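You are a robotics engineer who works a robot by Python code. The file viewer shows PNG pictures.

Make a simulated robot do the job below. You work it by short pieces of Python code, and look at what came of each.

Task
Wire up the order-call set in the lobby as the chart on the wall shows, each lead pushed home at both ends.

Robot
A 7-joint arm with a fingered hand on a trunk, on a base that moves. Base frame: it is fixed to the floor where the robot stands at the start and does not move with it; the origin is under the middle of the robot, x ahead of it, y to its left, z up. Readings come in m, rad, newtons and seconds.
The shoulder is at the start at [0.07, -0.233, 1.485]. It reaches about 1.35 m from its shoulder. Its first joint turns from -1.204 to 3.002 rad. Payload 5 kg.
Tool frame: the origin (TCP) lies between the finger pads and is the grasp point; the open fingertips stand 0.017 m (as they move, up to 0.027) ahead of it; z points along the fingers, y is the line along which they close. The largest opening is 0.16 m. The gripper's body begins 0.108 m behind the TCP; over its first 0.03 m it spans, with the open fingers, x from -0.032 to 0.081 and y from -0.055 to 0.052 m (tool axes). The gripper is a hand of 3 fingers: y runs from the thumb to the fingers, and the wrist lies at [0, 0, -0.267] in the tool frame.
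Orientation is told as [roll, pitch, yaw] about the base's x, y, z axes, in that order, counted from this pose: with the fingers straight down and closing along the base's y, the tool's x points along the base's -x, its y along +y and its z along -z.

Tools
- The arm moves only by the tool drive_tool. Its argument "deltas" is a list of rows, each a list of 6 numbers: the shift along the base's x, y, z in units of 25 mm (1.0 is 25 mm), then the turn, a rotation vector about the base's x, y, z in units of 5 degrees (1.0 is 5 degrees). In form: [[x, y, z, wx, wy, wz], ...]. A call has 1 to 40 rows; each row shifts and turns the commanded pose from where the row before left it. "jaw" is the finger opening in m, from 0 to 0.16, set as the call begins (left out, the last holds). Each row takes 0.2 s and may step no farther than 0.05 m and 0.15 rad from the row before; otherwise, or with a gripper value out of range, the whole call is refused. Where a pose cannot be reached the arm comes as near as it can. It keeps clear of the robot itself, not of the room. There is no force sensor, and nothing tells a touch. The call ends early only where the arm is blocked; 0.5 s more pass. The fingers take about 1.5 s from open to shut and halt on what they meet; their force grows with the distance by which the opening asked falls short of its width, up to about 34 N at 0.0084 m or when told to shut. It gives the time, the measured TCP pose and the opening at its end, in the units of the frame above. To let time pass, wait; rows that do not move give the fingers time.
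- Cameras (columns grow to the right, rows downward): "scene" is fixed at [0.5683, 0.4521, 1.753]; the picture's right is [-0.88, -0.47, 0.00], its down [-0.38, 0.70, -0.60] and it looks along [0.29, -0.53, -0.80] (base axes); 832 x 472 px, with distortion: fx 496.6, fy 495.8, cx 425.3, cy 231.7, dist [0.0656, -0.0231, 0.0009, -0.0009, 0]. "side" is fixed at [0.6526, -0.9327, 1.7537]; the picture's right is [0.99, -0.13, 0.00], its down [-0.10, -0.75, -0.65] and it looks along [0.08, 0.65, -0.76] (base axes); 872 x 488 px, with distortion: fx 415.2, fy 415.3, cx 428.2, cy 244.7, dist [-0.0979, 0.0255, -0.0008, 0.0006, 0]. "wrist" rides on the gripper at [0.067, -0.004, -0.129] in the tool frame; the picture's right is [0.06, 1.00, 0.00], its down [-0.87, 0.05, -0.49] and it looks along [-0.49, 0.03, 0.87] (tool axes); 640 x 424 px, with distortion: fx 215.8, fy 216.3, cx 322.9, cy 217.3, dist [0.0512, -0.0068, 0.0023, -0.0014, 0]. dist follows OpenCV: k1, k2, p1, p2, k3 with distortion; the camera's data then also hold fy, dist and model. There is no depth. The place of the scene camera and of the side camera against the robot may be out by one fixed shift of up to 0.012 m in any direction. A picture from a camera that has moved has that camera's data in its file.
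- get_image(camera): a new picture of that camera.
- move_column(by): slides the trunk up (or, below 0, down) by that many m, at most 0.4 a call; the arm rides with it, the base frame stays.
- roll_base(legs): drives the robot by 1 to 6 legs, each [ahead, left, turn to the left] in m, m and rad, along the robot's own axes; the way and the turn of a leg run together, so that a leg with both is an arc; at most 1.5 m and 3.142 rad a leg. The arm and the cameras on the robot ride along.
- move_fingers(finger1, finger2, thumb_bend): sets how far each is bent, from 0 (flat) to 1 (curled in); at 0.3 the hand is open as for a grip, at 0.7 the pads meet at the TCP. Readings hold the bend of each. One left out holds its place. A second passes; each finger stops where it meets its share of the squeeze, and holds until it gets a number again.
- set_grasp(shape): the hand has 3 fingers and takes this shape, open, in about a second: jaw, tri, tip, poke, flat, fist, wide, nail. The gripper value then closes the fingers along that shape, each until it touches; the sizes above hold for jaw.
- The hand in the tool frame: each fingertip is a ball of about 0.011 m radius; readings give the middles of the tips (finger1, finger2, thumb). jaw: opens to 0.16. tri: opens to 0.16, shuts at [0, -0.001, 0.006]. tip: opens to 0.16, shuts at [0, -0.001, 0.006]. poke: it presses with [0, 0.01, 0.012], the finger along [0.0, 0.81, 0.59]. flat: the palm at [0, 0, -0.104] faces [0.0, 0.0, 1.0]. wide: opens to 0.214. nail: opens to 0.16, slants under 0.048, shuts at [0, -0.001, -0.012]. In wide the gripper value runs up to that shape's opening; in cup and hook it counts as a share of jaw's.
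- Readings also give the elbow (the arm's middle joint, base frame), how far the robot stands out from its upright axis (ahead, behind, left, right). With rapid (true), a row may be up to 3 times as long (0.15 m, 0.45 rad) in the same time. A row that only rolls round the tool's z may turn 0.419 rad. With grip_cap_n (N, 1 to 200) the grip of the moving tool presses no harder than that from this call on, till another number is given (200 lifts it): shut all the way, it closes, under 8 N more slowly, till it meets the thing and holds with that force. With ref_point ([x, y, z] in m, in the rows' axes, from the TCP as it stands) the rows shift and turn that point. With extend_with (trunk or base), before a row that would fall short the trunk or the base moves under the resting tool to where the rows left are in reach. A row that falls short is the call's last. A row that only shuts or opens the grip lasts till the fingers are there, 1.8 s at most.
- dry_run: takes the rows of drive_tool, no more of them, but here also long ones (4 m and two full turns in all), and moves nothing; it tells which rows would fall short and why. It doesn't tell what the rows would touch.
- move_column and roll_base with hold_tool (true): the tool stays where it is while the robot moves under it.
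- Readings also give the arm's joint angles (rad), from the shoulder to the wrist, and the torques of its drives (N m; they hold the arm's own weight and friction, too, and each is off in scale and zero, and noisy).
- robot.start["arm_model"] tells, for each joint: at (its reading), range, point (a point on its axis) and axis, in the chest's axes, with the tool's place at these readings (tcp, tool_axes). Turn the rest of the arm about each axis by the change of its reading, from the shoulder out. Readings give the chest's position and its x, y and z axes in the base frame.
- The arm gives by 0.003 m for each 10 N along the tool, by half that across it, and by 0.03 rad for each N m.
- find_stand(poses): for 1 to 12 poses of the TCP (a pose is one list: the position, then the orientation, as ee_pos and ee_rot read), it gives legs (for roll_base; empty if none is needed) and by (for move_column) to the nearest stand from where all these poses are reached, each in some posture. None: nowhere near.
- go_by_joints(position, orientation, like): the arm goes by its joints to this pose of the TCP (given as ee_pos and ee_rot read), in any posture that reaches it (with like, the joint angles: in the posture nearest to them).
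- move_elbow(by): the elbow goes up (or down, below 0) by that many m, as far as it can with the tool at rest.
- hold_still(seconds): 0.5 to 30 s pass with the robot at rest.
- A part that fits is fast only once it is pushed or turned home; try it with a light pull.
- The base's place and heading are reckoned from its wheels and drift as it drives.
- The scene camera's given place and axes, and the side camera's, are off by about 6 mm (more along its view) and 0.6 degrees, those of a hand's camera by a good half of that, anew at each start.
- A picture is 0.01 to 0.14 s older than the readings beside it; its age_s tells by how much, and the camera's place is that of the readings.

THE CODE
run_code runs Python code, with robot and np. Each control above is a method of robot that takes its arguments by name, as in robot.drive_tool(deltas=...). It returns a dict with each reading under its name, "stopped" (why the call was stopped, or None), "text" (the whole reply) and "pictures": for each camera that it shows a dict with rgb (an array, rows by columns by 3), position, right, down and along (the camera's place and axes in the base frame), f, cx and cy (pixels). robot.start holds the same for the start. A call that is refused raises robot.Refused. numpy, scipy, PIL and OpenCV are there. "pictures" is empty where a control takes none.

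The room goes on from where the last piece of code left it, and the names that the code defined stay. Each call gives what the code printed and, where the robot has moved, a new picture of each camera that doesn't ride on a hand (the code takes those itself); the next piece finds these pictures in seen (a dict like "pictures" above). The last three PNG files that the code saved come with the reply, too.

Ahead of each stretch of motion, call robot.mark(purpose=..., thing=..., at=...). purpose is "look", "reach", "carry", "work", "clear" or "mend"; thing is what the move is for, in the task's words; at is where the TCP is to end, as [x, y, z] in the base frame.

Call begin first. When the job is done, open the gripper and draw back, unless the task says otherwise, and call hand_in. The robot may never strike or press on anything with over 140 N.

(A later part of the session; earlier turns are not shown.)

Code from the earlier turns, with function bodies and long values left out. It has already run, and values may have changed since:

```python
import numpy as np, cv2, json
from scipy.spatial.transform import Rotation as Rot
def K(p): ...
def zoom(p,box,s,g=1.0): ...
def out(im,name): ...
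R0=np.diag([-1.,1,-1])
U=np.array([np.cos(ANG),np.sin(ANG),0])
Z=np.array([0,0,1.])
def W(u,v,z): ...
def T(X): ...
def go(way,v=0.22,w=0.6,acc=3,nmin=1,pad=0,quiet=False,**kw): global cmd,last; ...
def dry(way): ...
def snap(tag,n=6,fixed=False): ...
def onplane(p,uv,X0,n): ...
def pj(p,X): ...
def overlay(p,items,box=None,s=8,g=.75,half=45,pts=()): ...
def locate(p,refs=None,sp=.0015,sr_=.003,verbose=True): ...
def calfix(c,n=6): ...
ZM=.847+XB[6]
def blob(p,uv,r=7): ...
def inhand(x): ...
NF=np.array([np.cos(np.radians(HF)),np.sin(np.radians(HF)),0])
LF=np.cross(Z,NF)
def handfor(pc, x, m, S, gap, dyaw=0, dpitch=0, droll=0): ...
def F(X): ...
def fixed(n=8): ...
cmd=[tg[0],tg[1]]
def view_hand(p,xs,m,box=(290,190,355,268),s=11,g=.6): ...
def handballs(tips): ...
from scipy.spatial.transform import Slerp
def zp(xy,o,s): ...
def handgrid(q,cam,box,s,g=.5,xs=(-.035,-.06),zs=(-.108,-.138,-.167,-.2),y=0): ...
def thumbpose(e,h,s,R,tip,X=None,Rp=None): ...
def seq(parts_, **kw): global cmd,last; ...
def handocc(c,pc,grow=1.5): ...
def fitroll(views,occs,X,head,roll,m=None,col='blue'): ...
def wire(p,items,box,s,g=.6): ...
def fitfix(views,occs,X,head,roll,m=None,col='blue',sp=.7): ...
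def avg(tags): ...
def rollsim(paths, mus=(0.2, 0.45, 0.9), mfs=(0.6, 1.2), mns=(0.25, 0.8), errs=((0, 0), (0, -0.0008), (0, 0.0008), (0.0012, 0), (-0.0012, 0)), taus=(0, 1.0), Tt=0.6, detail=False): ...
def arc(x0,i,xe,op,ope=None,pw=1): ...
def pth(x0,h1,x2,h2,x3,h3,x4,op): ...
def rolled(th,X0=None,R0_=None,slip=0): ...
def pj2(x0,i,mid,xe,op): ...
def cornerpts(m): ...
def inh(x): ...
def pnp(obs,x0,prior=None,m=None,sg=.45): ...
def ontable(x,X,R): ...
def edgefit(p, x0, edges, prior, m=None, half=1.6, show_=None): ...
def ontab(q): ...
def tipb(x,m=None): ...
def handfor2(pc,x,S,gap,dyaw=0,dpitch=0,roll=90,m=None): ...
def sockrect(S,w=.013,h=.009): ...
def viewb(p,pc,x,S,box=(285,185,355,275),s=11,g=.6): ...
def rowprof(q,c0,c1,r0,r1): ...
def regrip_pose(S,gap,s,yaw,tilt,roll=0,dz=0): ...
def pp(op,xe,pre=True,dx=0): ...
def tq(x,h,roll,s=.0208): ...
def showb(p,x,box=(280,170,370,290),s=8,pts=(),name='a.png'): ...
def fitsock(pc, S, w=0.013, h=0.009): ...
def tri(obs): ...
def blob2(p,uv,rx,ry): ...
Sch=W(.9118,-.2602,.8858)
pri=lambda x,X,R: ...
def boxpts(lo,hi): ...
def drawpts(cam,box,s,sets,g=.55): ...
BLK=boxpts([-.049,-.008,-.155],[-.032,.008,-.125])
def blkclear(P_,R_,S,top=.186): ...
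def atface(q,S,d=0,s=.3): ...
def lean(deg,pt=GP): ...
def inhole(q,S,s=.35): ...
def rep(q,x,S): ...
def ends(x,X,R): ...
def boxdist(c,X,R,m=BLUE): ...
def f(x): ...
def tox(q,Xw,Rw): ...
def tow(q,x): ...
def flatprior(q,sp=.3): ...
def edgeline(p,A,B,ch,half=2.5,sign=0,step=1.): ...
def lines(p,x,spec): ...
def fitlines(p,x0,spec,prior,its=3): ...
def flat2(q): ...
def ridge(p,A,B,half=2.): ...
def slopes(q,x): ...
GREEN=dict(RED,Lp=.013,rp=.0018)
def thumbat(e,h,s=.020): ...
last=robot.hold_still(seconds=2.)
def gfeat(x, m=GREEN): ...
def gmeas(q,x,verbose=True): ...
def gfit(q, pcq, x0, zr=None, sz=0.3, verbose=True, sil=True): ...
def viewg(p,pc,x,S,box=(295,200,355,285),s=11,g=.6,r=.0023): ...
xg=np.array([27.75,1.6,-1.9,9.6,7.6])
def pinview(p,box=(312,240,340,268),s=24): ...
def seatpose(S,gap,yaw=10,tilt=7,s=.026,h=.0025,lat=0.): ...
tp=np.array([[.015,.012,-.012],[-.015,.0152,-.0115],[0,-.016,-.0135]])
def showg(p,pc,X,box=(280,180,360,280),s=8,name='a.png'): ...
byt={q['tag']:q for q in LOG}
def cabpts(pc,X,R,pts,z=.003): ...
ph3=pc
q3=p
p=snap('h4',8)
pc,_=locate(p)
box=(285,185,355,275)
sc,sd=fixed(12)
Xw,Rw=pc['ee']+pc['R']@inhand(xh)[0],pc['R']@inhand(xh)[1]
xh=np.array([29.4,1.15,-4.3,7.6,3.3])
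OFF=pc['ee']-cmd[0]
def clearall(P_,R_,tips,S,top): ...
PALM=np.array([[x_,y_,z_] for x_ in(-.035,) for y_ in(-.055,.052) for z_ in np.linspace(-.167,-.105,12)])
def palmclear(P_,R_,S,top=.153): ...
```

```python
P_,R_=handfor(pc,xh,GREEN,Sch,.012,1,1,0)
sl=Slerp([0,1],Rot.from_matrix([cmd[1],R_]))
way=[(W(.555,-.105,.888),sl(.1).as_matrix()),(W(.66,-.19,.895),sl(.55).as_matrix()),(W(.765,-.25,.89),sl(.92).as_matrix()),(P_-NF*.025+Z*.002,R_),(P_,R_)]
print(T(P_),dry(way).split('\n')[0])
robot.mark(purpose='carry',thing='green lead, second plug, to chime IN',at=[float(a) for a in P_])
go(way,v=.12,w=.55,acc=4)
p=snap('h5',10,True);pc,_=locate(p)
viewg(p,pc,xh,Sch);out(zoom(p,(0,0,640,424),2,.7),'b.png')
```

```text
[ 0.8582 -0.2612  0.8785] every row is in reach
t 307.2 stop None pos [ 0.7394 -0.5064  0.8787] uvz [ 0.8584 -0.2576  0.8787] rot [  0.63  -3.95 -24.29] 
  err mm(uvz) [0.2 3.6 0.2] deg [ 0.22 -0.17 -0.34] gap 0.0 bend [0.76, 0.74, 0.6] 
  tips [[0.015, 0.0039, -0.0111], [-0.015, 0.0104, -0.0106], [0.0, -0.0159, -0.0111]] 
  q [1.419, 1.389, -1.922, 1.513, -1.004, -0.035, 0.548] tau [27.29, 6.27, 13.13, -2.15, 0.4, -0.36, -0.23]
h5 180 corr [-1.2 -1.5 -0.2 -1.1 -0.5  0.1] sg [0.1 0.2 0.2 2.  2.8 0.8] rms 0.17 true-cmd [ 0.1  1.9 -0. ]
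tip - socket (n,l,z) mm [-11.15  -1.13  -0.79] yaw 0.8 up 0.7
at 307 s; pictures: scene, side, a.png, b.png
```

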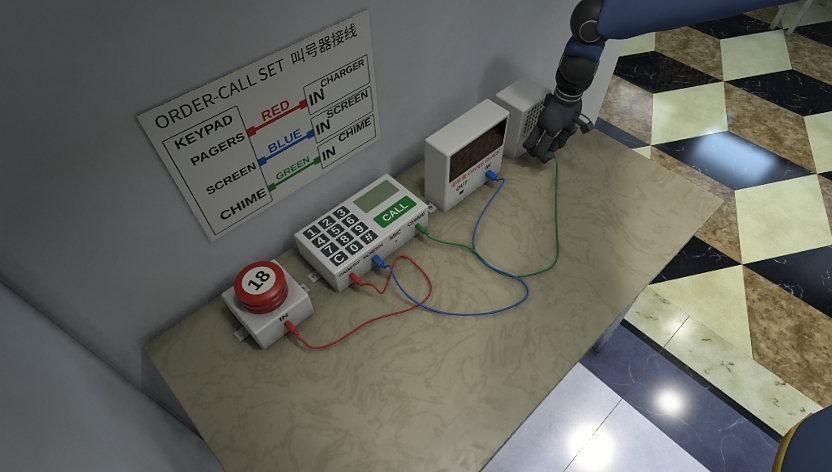

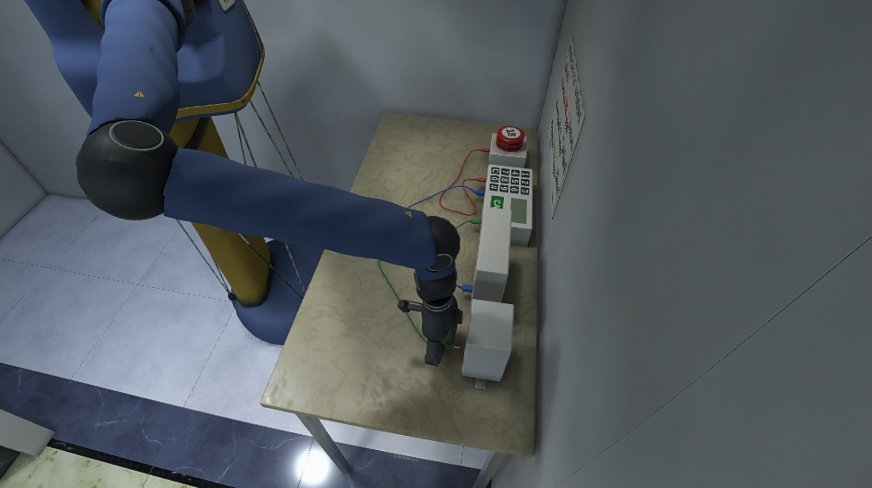

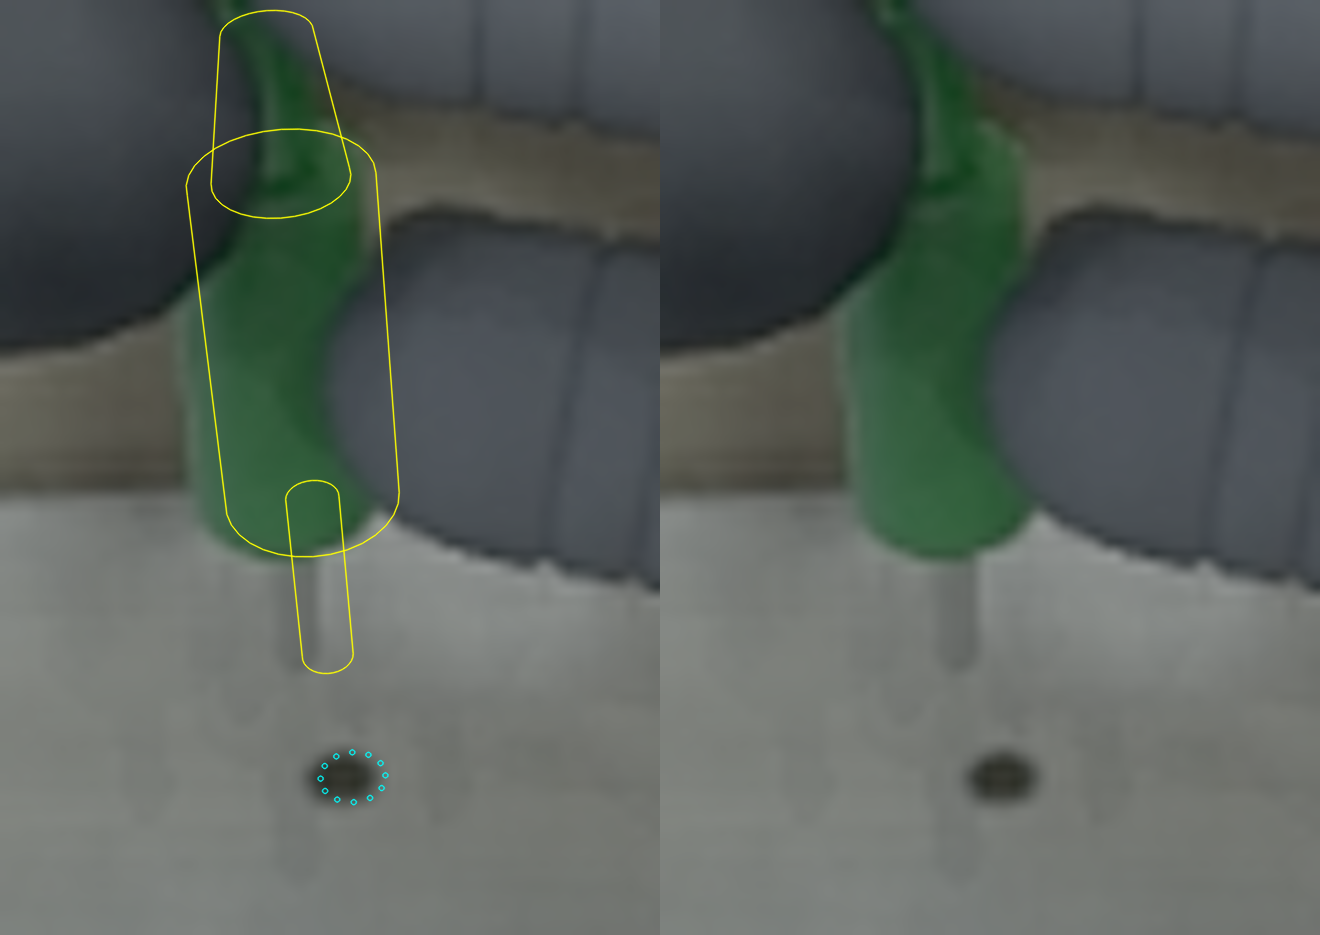

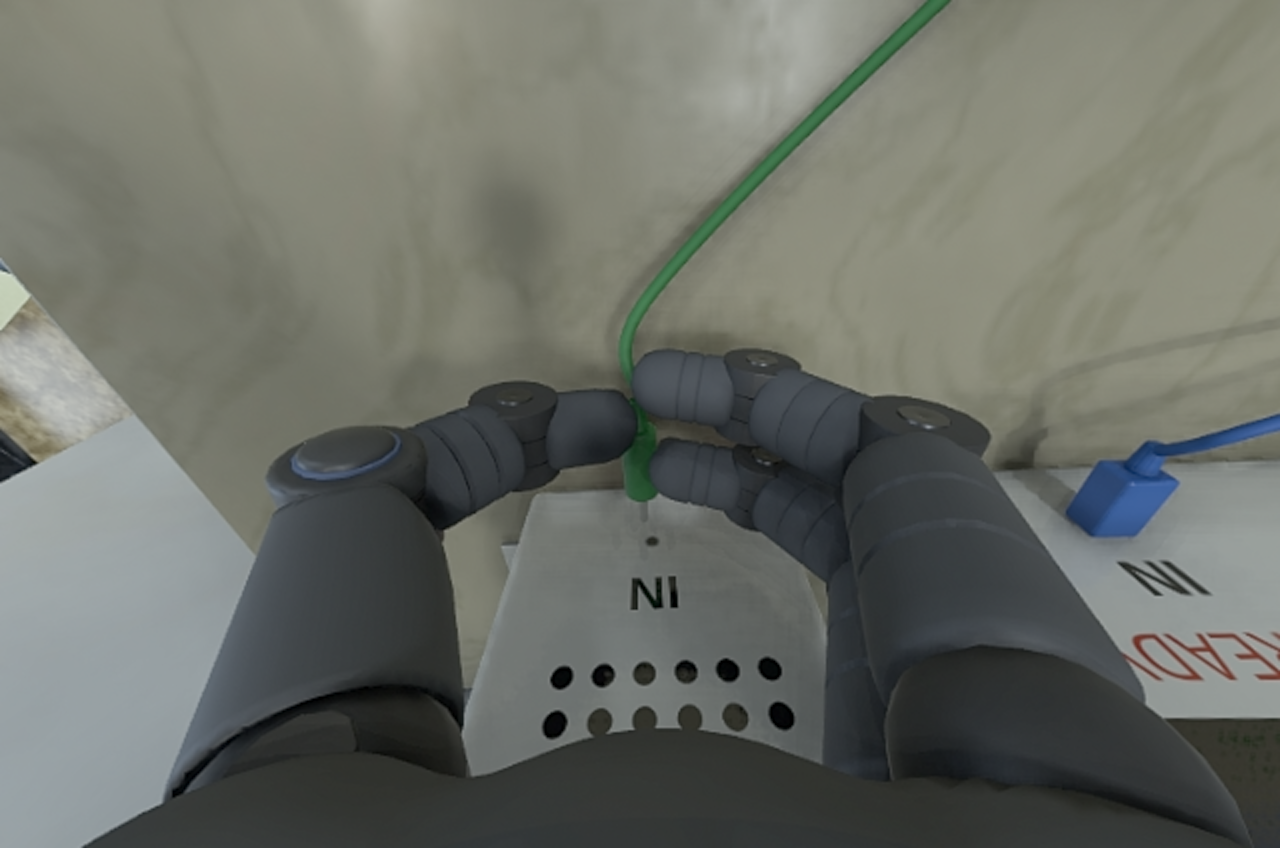

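```python
uv,a_=blob(pc,pj(pc,Sch)+[-.8,0],r=7);Sch0=Sch.copy();Sc=onplane(pc,uv,Sch,NF);print((1000*F(Sc-Sch)).round(2),a_,uv)
# foot of the face on the table
g=p['f32'].mean(2)
for c in(280,290,300,306,365,375,385):
    col=g[235:256,c-2:c+3].mean(1);d=np.diff(col);i=d.argmax();w=np.clip(d[max(i-2,0):i+3],0,None);r_=235+.5+(np.arange(max(i-2,0),max(i-2,0)+len(w))@w)/w.sum()
    print(c,round(r_,2),(1000*F(onplane(pc,np.array([c,r_]),Z*ZM,Z)-Sch)).round(1))
x0=np.array([29.4,-.6,-4.3,5.5,3.3]);gmeas(p,x0)
for zr in(-5.8,-4.8,-3.8):
    try: gfit(p,pc,x0,zr=zr,sz=.1)
    except Exception as e: print(e)
box=(305,195,345,290);im=p['f32'][box[1]:box[3],box[0]:box[2]]
l=np.clip((im.mean(2)-65)*8,0,255);l=cv2.resize(np.dstack([l]*3),None,fx=10,fy=10,interpolation=cv2.INTER_CUBIC)
out(np.hstack([view_hand(p,[x0],GREEN,box,10),np.clip(l,0,255).astype(np.uint8)]),'a.png')
print(g[248:266,316:330].round(0).astype(int))
sc,sd=fixed(12)
Xw,Rw=pc['ee']+pc['R']@inhand(x0)[0],pc['R']@inhand(x0)[1]
out(np.hstack([overlay(sd,[(GREEN,Xw,Rw)],half=14,s=24,g=.55),overlay(sc,[(GREEN,Xw,Rw)],half=14,s=24,g=.55)]),'b.png')
```

```text
[-0.   -0.8   0.03] 23.40899082280192 [325.5742 270.2152]
280 246.08 [  4.4 -43.  -36.4]
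290 245.47 [  4.3 -33.7 -36.4]
300 244.88 [  4.3 -24.3 -36.4]
306 244.64 [  4.4 -18.7 -36.4]
365 236.68 [ -1.4  36.  -36.4]
375 235.5 [ -2.2  45.  -36.4]
385 237.39 [  0.6  54.2 -36.4]
  along [-2.74  0.14 -1.62] pin across [-2.63 -2.16 -2.42 -1.75 -1.26 -1.49]
[28.1  0.7 -5.  10.4  1.8] sg [0.2 0.2 0.4 0.6 0.8] [ 1.  -0.3  7.7 10.8 -0.1] tip [-41.8   3.2  -4.6]
[28.7  0.7 -4.3 10.3  1.1] sg [0.2 0.2 0.4 0.6 0.8] [ 0.9 -0.4  8.3 10.8 -0.1] tip [-42.5   3.1  -4.1]
[29.3  0.6 -3.6 10.   0.5] sg [0.2 0.2 0.4 0.6 0.8] [ 0.9 -0.4  9.  11.3 -0.1] tip [-43.1   3.1  -3.5]
[[36 35 35 34 33 33 32 32 30 28 28 50 84 97]
 [37 35 34 35 34 33 33 31 31 40 61 83 88 92]
 [71 58 41 33 32 31 32 46 78 89 93 94 90 93]
 [78 81 80 72 64 57 56 60 88 87 87 87 86 89]
 [76 79 78 72 64 61 59 61 89 87 85 86 85 87]
 [75 77 77 71 63 60 59 62 88 86 82 83 82 85]
 [74 75 73 71 63 59 59 62 88 86 83 82 83 86]
 [73 74 73 73 64 60 59 61 84 83 80 78 82 85]
 [72 73 74 74 64 61 59 61 82 83 79 78 81 84]
 [71 72 72 73 64 60 58 58 76 80 78 75 77 80]
 [70 72 72 71 63 59 57 57 72 77 77 74 75 78]
 [71 73 72 72 62 59 57 57 71 73 74 72 72 75]
 [71 72 73 73 67 58 55 64 72 70 72 71 71 72]
 [72 72 71 72 71 66 68 73 71 69 70 71 72 74]
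 [71 71 71 70 70 69 69 72 71 67 67 69 69 71]
 [70 70 71 72 73 70 69 71 70 67 67 66 68 69]
 [70 69 68 74 70 70 70 70 69 66 65 64 66 69]
 [70 69 73 74 70 69 69 69 71 68 66 65 70 71]]
at 307 s; pictures: a.png, b.png
```

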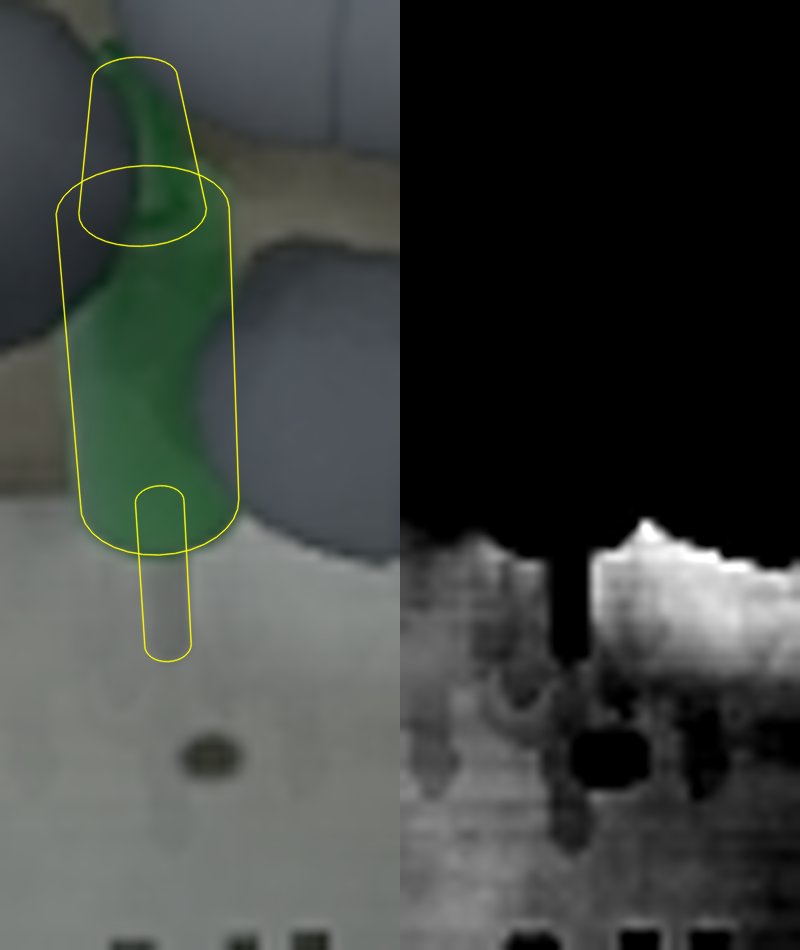

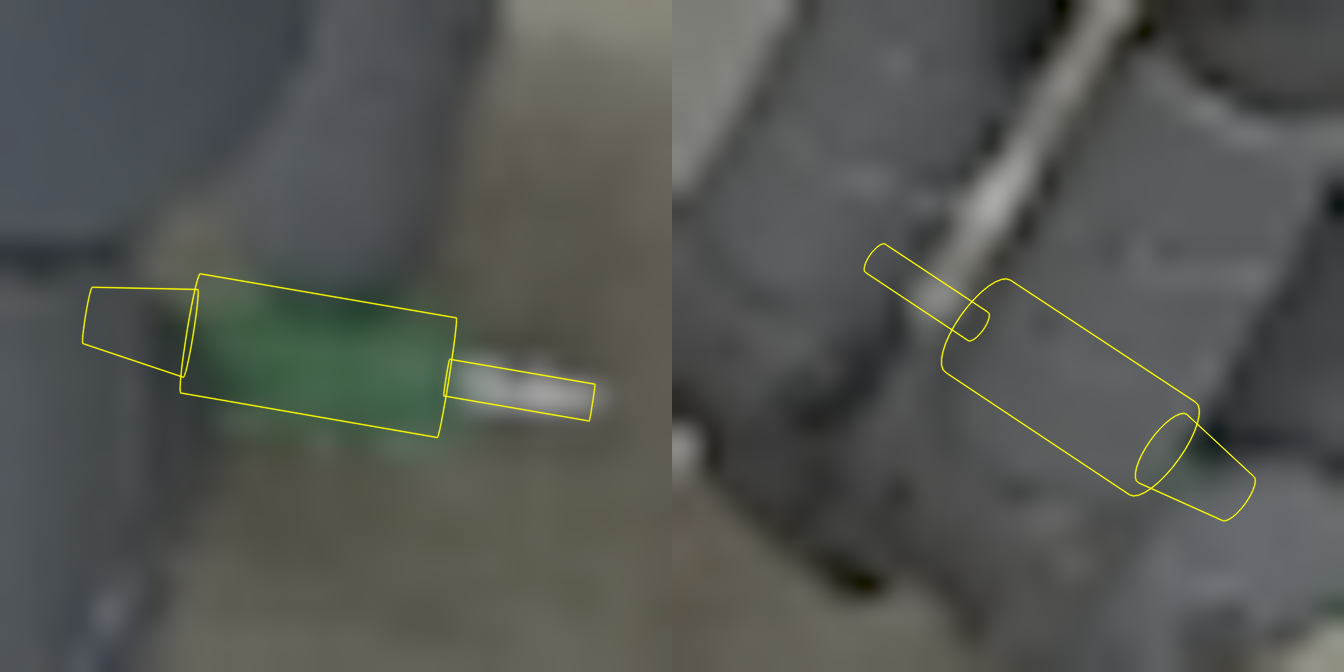

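```python
def sub(prof,xs,sign):
    d=np.diff(prof)*sign;i=d.argmax();lo=max(i-2,0);w=np.clip(d[lo:i+3],0,None);w=np.clip(w-.15*w.max(),0,None);return xs[0]+.5+(np.arange(lo,lo+len(w))@w)/w.sum()
def hmeas(p,rowsL,cL,rowsR,cR,rowsP,cP):
    g=p['f32'][...,0]*.6+p['f32'][...,2]*.4;L=[];R_=[];Pn=[]
    for r in rowsL: xs=np.arange(*cL);L.append((sub(g[r,xs],xs,-1),r))
    for r in rowsR: xs=np.arange(*cR);R_.append((sub(g[r,xs],xs,1),r))
    g=p['f32'].mean(2)
    for r in rowsP: xs=np.arange(*cP);Pn.append(((sub(g[r,xs],xs,-1)+sub(g[r,xs],xs,1))/2,r))
    return np.array(L),np.array(R_),np.array(Pn)
L_,Rr_,Pn_=hmeas(p,range(228,246,2),(307,318),range(214,222,2),(324,331),range(252,260),(317,327))
print(L_.round(2).T,Rr_.round(2).T,Pn_.round(2).T)
g=p['f32'].mean(2)
print('front',sub(g[246:255,318:320].mean(1),[246],1),sub(g[246:255,324:325].mean(1),[246],1),sub(g[246:255,321:323].mean(1),[246],1),'tip',sub(g[257:265,321:323].mean(1),[257],1))
print(g[210:222,316:329].round(0).astype(int))
g7=byt['g7']['f32'].mean(2);print('A at g7');print(g7[210:222,316:329].round(0).astype(int))
def pinside(sd,Xw,Rw):
    uv=pj(sd,Xw+Rw[:,0]*.007);x0_,y0_=int(round(uv[0])),int(round(uv[1]))
    print('pin mid',uv.round(2),'tip',pj(sd,Xw+Rw[:,0]*.014).round(2),'front',pj(sd,Xw).round(2),'origin',x0_-5,y0_-3);print(sd['f32'][y0_-3:y0_+4,x0_-5:x0_+12,2].round(0).astype(int))
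x1=np.array([29.4,-.7,-3.5,5.5,-.2]);Xw,Rw=pc['ee']+pc['R']@inhand(x1)[0],pc['R']@inhand(x1)[1]
pinside(sd,Xw,Rw)
pts=[Sc+LF*l+Z*(z-.036) for l in(-.04,.04) for z in np.linspace(0,.153,9)]
out(np.hstack([overlay(sd,[(GREEN,Xw,Rw)],box=(435,290,495,390),s=9,g=.55,pts=pts),view_hand(p,[x1],GREEN,(305,195,345,270),12)]),'a.png')
```

```text
[[312.33 311.68 311.76 312.15 313.07 312.61 313.03 313.59 313.78]
 [228.   230.   232.   234.   236.   238.   240.   242.   244.  ]] [[326.72 327.57 327.6  327.68]
 [214.   216.   218.   220.  ]] [[321.45 321.42 321.48 321.64 321.62 321.71 321.78 321.68]
 [252.   253.   254.   255.   256.   257.   258.   259.  ]]
front 250.5 249.56639776770902 250.5 tip 260.5488456097864
[[19 17 12 26 20 16 16 17 17 18 21 21 23]
 [20 17 13 26 21 17 19 21 31 29 20 23 29]
 [19 16 12 24 22 18 19 20 25 32 28 27 27]
 [18 15 11 23 23 19 17 18 23 29 29 38 31]
 [17 15 10 25 24 20 14 18 24 26 27 34 35]
 [15 13 13 25 22 18 13 14 22 26 28 32 40]
 [14 11 11 16 13 13 14 17 21 26 26 30 41]
 [12 10 11 12 12 14 17 19 20 23 24 27 41]
 [10 12 16 20 20 22 22 21 22 23 23 26 41]
 [ 9 14 20 24 24 20 19 20 22 23 23 24 38]
 [ 8 14 16 19 19 19 18 19 20 19 18 19 34]
 [10 16 17 18 19 19 18 18 18 18 17 19 31]]
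A at g7
[[25 21 13 24 27 22 24 22 20 22 25 26 26]
 [25 21 15 21 27 23 19 23 22 22 26 26 28]
 [24 21 15 18 27 24 19 22 22 22 23 24 27]
 [25 22 17 15 26 24 20 22 22 22 22 23 25]
 [25 22 17 16 27 26 22 23 21 20 22 22 26]
 [25 22 16 16 27 24 20 17 18 20 22 25 27]
 [25 22 16 14 19 16 15 18 21 22 26 27 27]
 [25 20 14 16 16 17 19 24 25 26 27 27 27]
 [24 20 15 25 26 28 29 30 29 28 27 26 26]
 [24 19 25 35 40 40 34 29 27 27 26 25 25]
 [22 17 23 24 26 28 28 26 26 25 25 23 21]
 [21 19 23 26 28 28 27 26 25 24 23 22 20]]
pin mid [456.14 346.87] tip [459.17 347.3 ] front [453.11 346.43] origin 451 344
[[ 21  23  22  24  25  26  22  24  25  29  31  32  32  32  64  94 112]
 [ 29  29  26  29  27  23  25  23  25  28  30  32  31  32  71  93 109]
 [ 32  34  33  66  76  47  58  37  31  28  31  33  31  31  75  96 108]
 [ 27  29  30  62  89  89 107  96  72  39  32  33  31  33  85 100 108]
 [ 26  29  29  35  35  34  41  41  37  28  31  32  33  46  91 107 108]
 [ 35  34  32  30  27  26  29  28  26  26  30  32  32  48  90 110 108]
 [ 28  32  34  33  32  30  32  30  29  31  32  32  33  72  96 111 107]]
at 307 s; pictures: a.png
```

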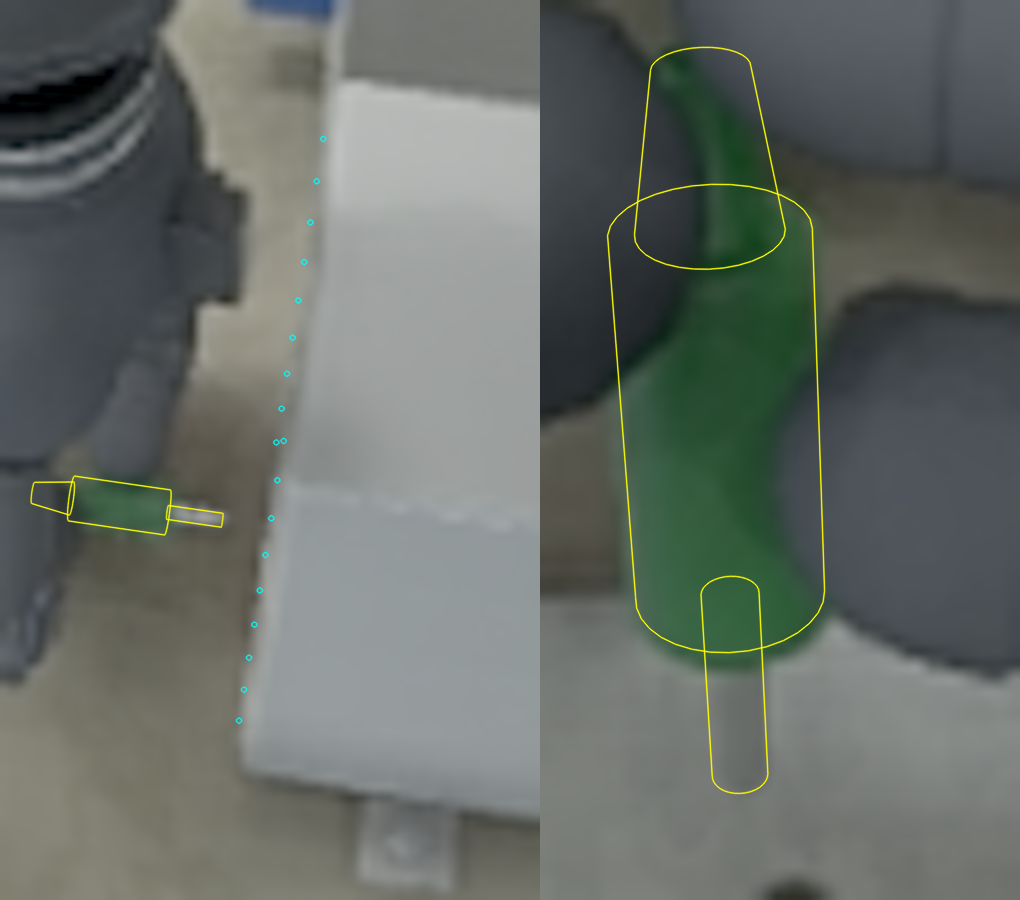

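```python
xh=np.array([29.75,-.75,-3.5,5.3,.2])
P_,R_=handfor(pc,xh,GREEN,Sc,.002,1.3,1.6,0);OFF=pc['ee']-cmd[0]
print(Rot.from_matrix(R_@R0.T).as_euler('ZXY',degrees=True).round(1),(1000*F(P_-cmd[0])).round(1))
Pi=P_+NF*.0095;print(clearall(Pi+OFF,R_,pc['tips'],Sc,.153),palmclear(Pi+OFF,R_,Sc))
robot.mark(purpose='work',thing='green lead, second plug, into chime IN',at=[float(a) for a in Pi])
go([(P_,R_)],v=.02,w=.1,acc=2)
p=snap('h6',10);pc,_=locate(p);tau0=np.array(last['joint torques'])
viewg(p,pc,xh,Sc,box=(303,230,343,275),s=17,g=.6)
out(pinview(p,box=(308,242,336,272)),'b.png');print(p['f32'][250:268,316:330].mean(2).round(0).astype(int))
sd=calfix('side',12);Xw,Rw=pc['ee']+pc['R']@inhand(xh)[0],pc['R']@inhand(xh)[1];pinside(sd,Xw,Rw)
```

```text
[-21.1  -0.   -1.7] [8.6 0.7 2.5]
{'thumb0': 25.4, 'thumb1': 25.5, 'thumb2': 23.4, 'f10': 38.1, 'f11': 34.1, 'f12': 34.1, 'f20': 7.8, 'f21': 4.2, 'f22': 4.2} 0.8
t 308.6 stop None pos [ 0.7473 -0.5088  0.8803] uvz [ 0.8666 -0.2575  0.8803] rot [  0.34  -1.38 -21.54] 
  err mm(uvz) [-0.2  3.  -0.7] deg [ 0.47  0.13 -0.42] gap 0.0 bend [0.76, 0.74, 0.6] 
  tips [[0.015, 0.0039, -0.0111], [-0.015, 0.0104, -0.0106], [-0.0002, -0.015, -0.0109]] 
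  q [1.454, 1.349, -1.958, 1.461, -1.042, 0.012, 0.497] tau [29.11, 4.86, 13.08, -2.54, 0.02, -0.25, -0.29]
h6 173 corr [-1.  -0.3  0.2 -1.2  0.3  0.4] sg [0.2 0.2 0.3 2.1 2.7 0.9] rms 0.19 true-cmd [-0.2  2.6 -0.5]
tip - socket (n,l,z) mm [-2.5   0.53 -0.84] yaw 1.2 up 1.2
[[75 59 41 32 31 29 30 44 81 90 90 89 84 84]
 [84 87 85 62 56 53 51 57 90 87 84 82 81 82]
 [83 86 85 64 54 54 55 58 90 87 82 83 82 81]
 [81 84 84 65 53 51 53 58 88 85 78 78 77 79]
 [83 85 83 70 52 49 51 56 88 88 83 80 80 82]
 [81 83 84 74 52 48 50 56 85 85 81 78 80 80]
 [83 83 83 78 53 48 49 53 81 80 79 78 79 79]
 [80 81 83 78 51 47 47 52 78 79 76 74 75 76]
 [78 80 83 80 51 46 45 51 73 74 72 72 73 75]
 [80 82 85 82 55 46 46 52 74 75 76 77 75 76]
 [80 81 80 76 58 48 46 59 79 75 74 75 75 73]
 [78 73 57 34 22 25 26 49 73 74 72 72 72 74]
 [69 59 24 14 11 12 11 20 62 69 69 71 69 71]
 [67 56 17 14 14 12  8 17 60 69 70 70 70 70]
 [68 62 37 27 21 20 26 37 67 74 70 68 67 70]
 [65 63 63 55 51 52 57 69 75 75 69 69 69 71]
 [62 64 65 67 67 68 69 70 73 74 69 68 72 75]
 [64 63 64 65 66 67 67 68 71 71 68 69 71 72]]
pin mid [460.14 346.26] tip [463.19 346.65] front [457.1  345.88] origin 455 343
[[ 23  25  24  22  22  21  21  20  22  23  50  83 111 116 111 111 110]
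 [ 32  33  34  21  20  20  20  21  19  20  55  89 117 120 118 117 115]
 [ 38  40  42  34  35  32  28  29  22  20  59  88 111 109 108 108 109]
 [ 34  36  38  49  72  63  61  61  50  25  62  93 110 104 103 102 103]
 [ 35  37  34  37  38  36  38  49  46  26  66  95 110 104 104 104 104]
 [ 32  27  27  33  23  22  23  22  22  32  72 104 110 104 104 104 104]
 [ 26  28  35  31  28  26  27  24  20  34  76 108 108 105 105 104 105]]
at 309 s; pictures: scene, side, a.png, b.png
```

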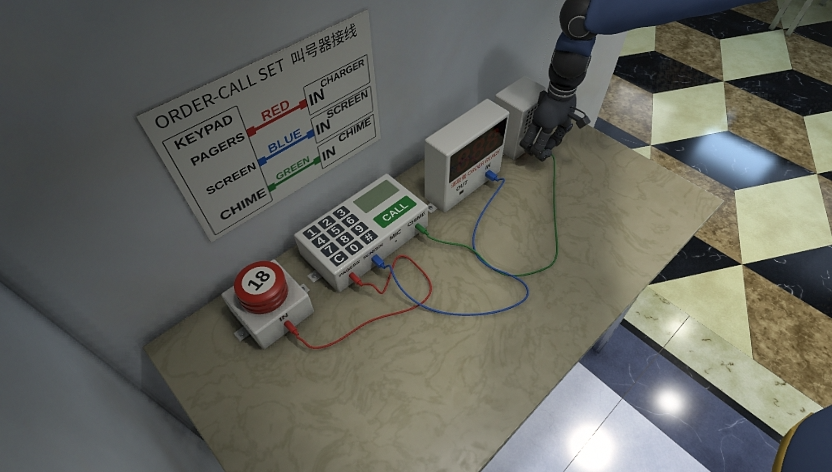

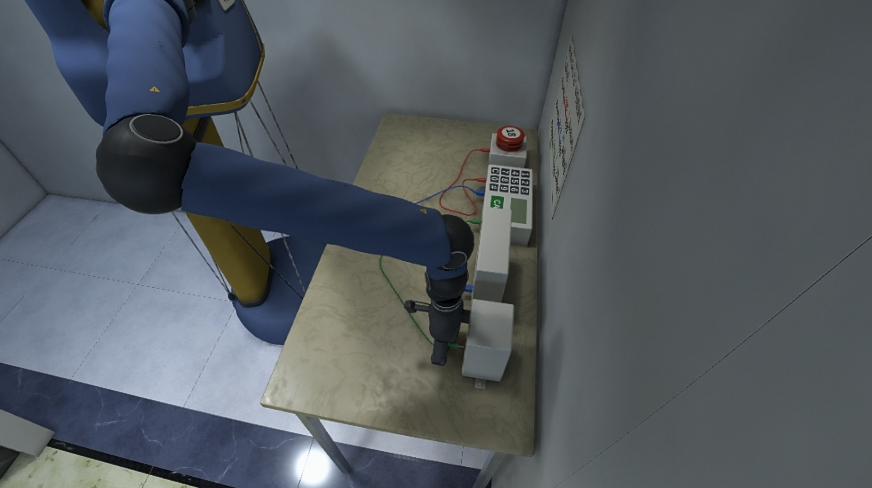

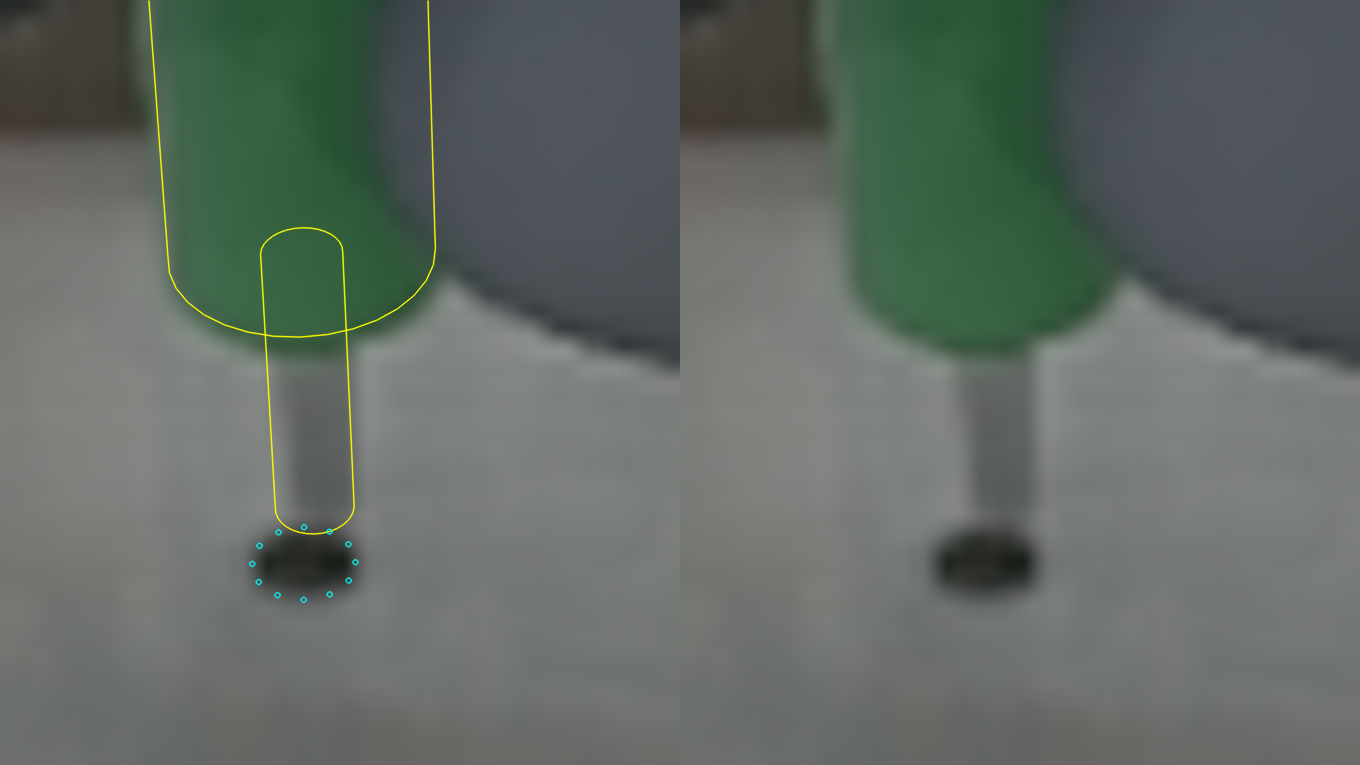

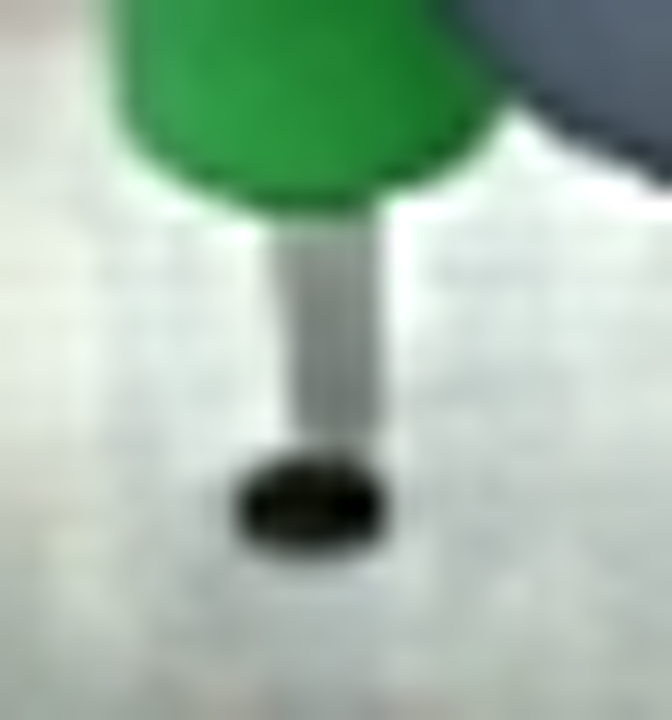

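```python
c0=cmd[0].copy();p6=pc
go([(c0+NF*.0010-LF*.0009+Z*.001,cmd[1]),(c0+NF*.0053-LF*.0009+Z*.001,cmd[1])],v=.006,acc=1)
p=snap('h7',10);pc,_=locate(p);print((np.array(last['joint torques'])-tau0).round(2),(1000*F(pc['ee']-p6['ee'])).round(2))
viewg(p,pc,xh,Sc,box=(300,200,350,275),s=12,g=.6)
out(pinview(p,box=(308,240,336,270)),'b.png')
```

```text
t 309.9 stop None pos [ 0.7512 -0.5117  0.8809] uvz [ 0.8712 -0.2591  0.8809] rot [  0.23  -1.38 -21.54] 
  err mm(uvz) [-0.9  2.3 -1.1] deg [ 0.36  0.17 -0.43] gap 0.0 bend [0.76, 0.74, 0.6] 
  tips [[0.015, 0.0039, -0.0111], [-0.015, 0.0104, -0.0106], [-0.0002, -0.015, -0.0109]] 
  q [1.452, 1.342, -1.957, 1.447, -1.045, 0.019, 0.49] tau [29.81, 5.63, 13.74, -2.82, 0.52, -0.54, -0.28]
h7 174 corr [-0.3 -0.6  0.4 -0.9 -0.5  1.4] sg [0.2 0.2 0.2 1.9 2.8 0.9] rms 0.2 true-cmd [-0.4  1.8 -0.7]
[ 0.7   0.77  0.66 -0.28  0.5  -0.29  0.01] [ 5.34 -1.72  0.8 ]
tip - socket (n,l,z) mm [ 2.84 -1.14 -0.01] yaw 1.3 up 1.2
at 313 s; pictures: scene, side, a.png, b.png
```

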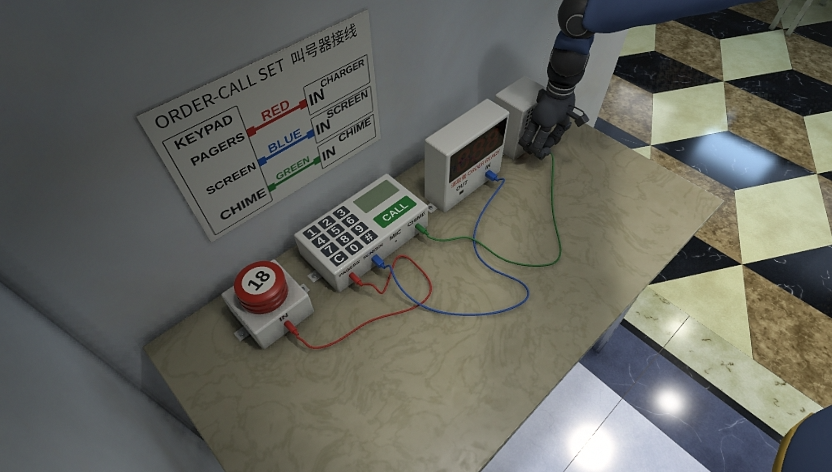

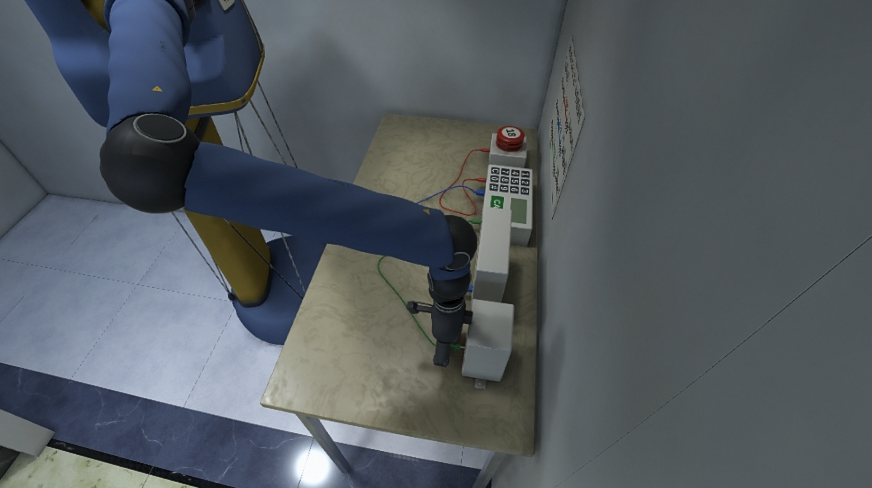

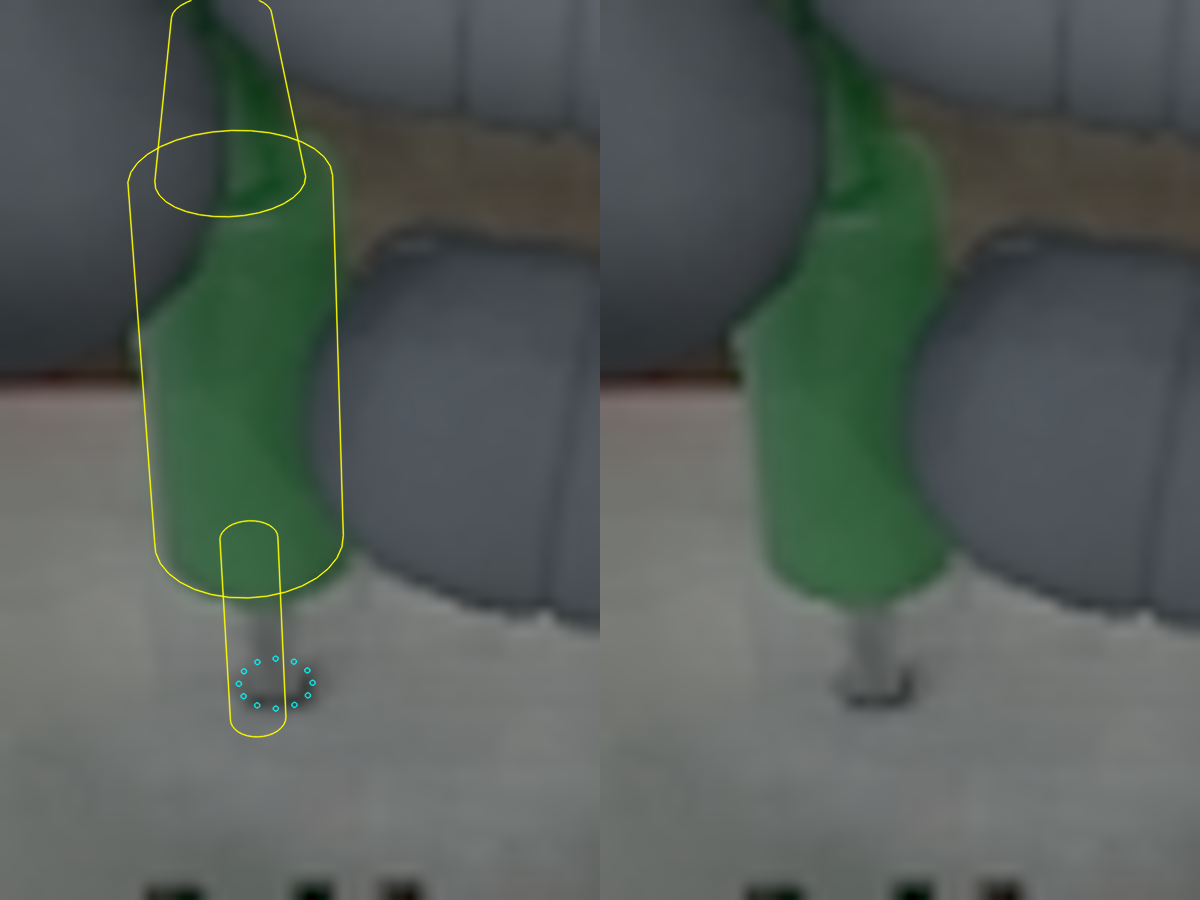

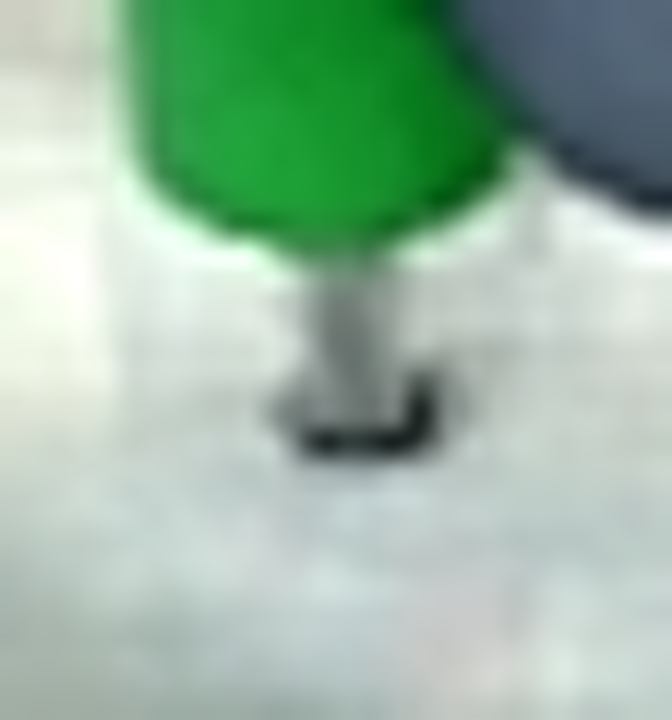

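```python
p7=pc
go([(cmd[0]+NF*.007+LF*.0004+Z*.0002,cmd[1])],v=.01,acc=1)
p=snap('h8',10);pc,_=locate(p);print((np.array(last['joint torques'])-tau0).round(2),(1000*F(pc['ee']-p7['ee'])).round(2),clearall(pc['ee'],pc['R'],pc['tips'],Sc,.153),palmclear(pc['ee'],pc['R'],Sc))
viewg(p,pc,xh,Sc,box=(300,200,350,275),s=12,g=.6)
sd=calfix('side',8);out(np.hstack([zoom(p,(240,150,440,350),4,.6),zoom(sd,(415,280,495,380),8,.6)]),'b.png')
```

```text
t 318.3 stop None pos [ 0.7564 -0.5118  0.881 ] uvz [ 0.8762 -0.2576  0.881 ] rot [  0.23  -1.38 -21.54] 
  err mm(uvz) [-2.9  3.3 -1.2] deg [ 0.36  0.17 -0.43] gap 0.0 bend [0.76, 0.74, 0.6] 
  tips [[0.015, 0.0039, -0.0111], [-0.015, 0.0104, -0.0106], [-0.0002, -0.015, -0.0109]] 
  q [1.45, 1.332, -1.953, 1.431, -1.047, 0.023, 0.489] tau [33.83, 3.43, 16.01, -4.27, 2.09, -0.85, -0.28]
h8 182 corr [-0.5 -0.7  0.2 -0.8  0.7  0.7] sg [0.1 0.2 0.2 1.5 2.8 0.8] rms 0.21 true-cmd [-2.2  3.4 -1. ]
[ 4.72 -1.43  2.93 -1.73  2.07 -0.6   0.01] [ 4.86  1.38 -0.1 ] {'thumb0': 25.0, 'thumb1': 25.4, 'thumb2': 22.9, 'f10': 37.6, 'f11': 33.3, 'f12': 33.3, 'f20': 7.3, 'f21': 3.3, 'f22': 3.3} -0.3
tip - socket (n,l,z) mm [ 7.7   0.2  -0.16] yaw 1.2 up 1.2
at 318 s; pictures: scene, side, a.png, b.png
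```

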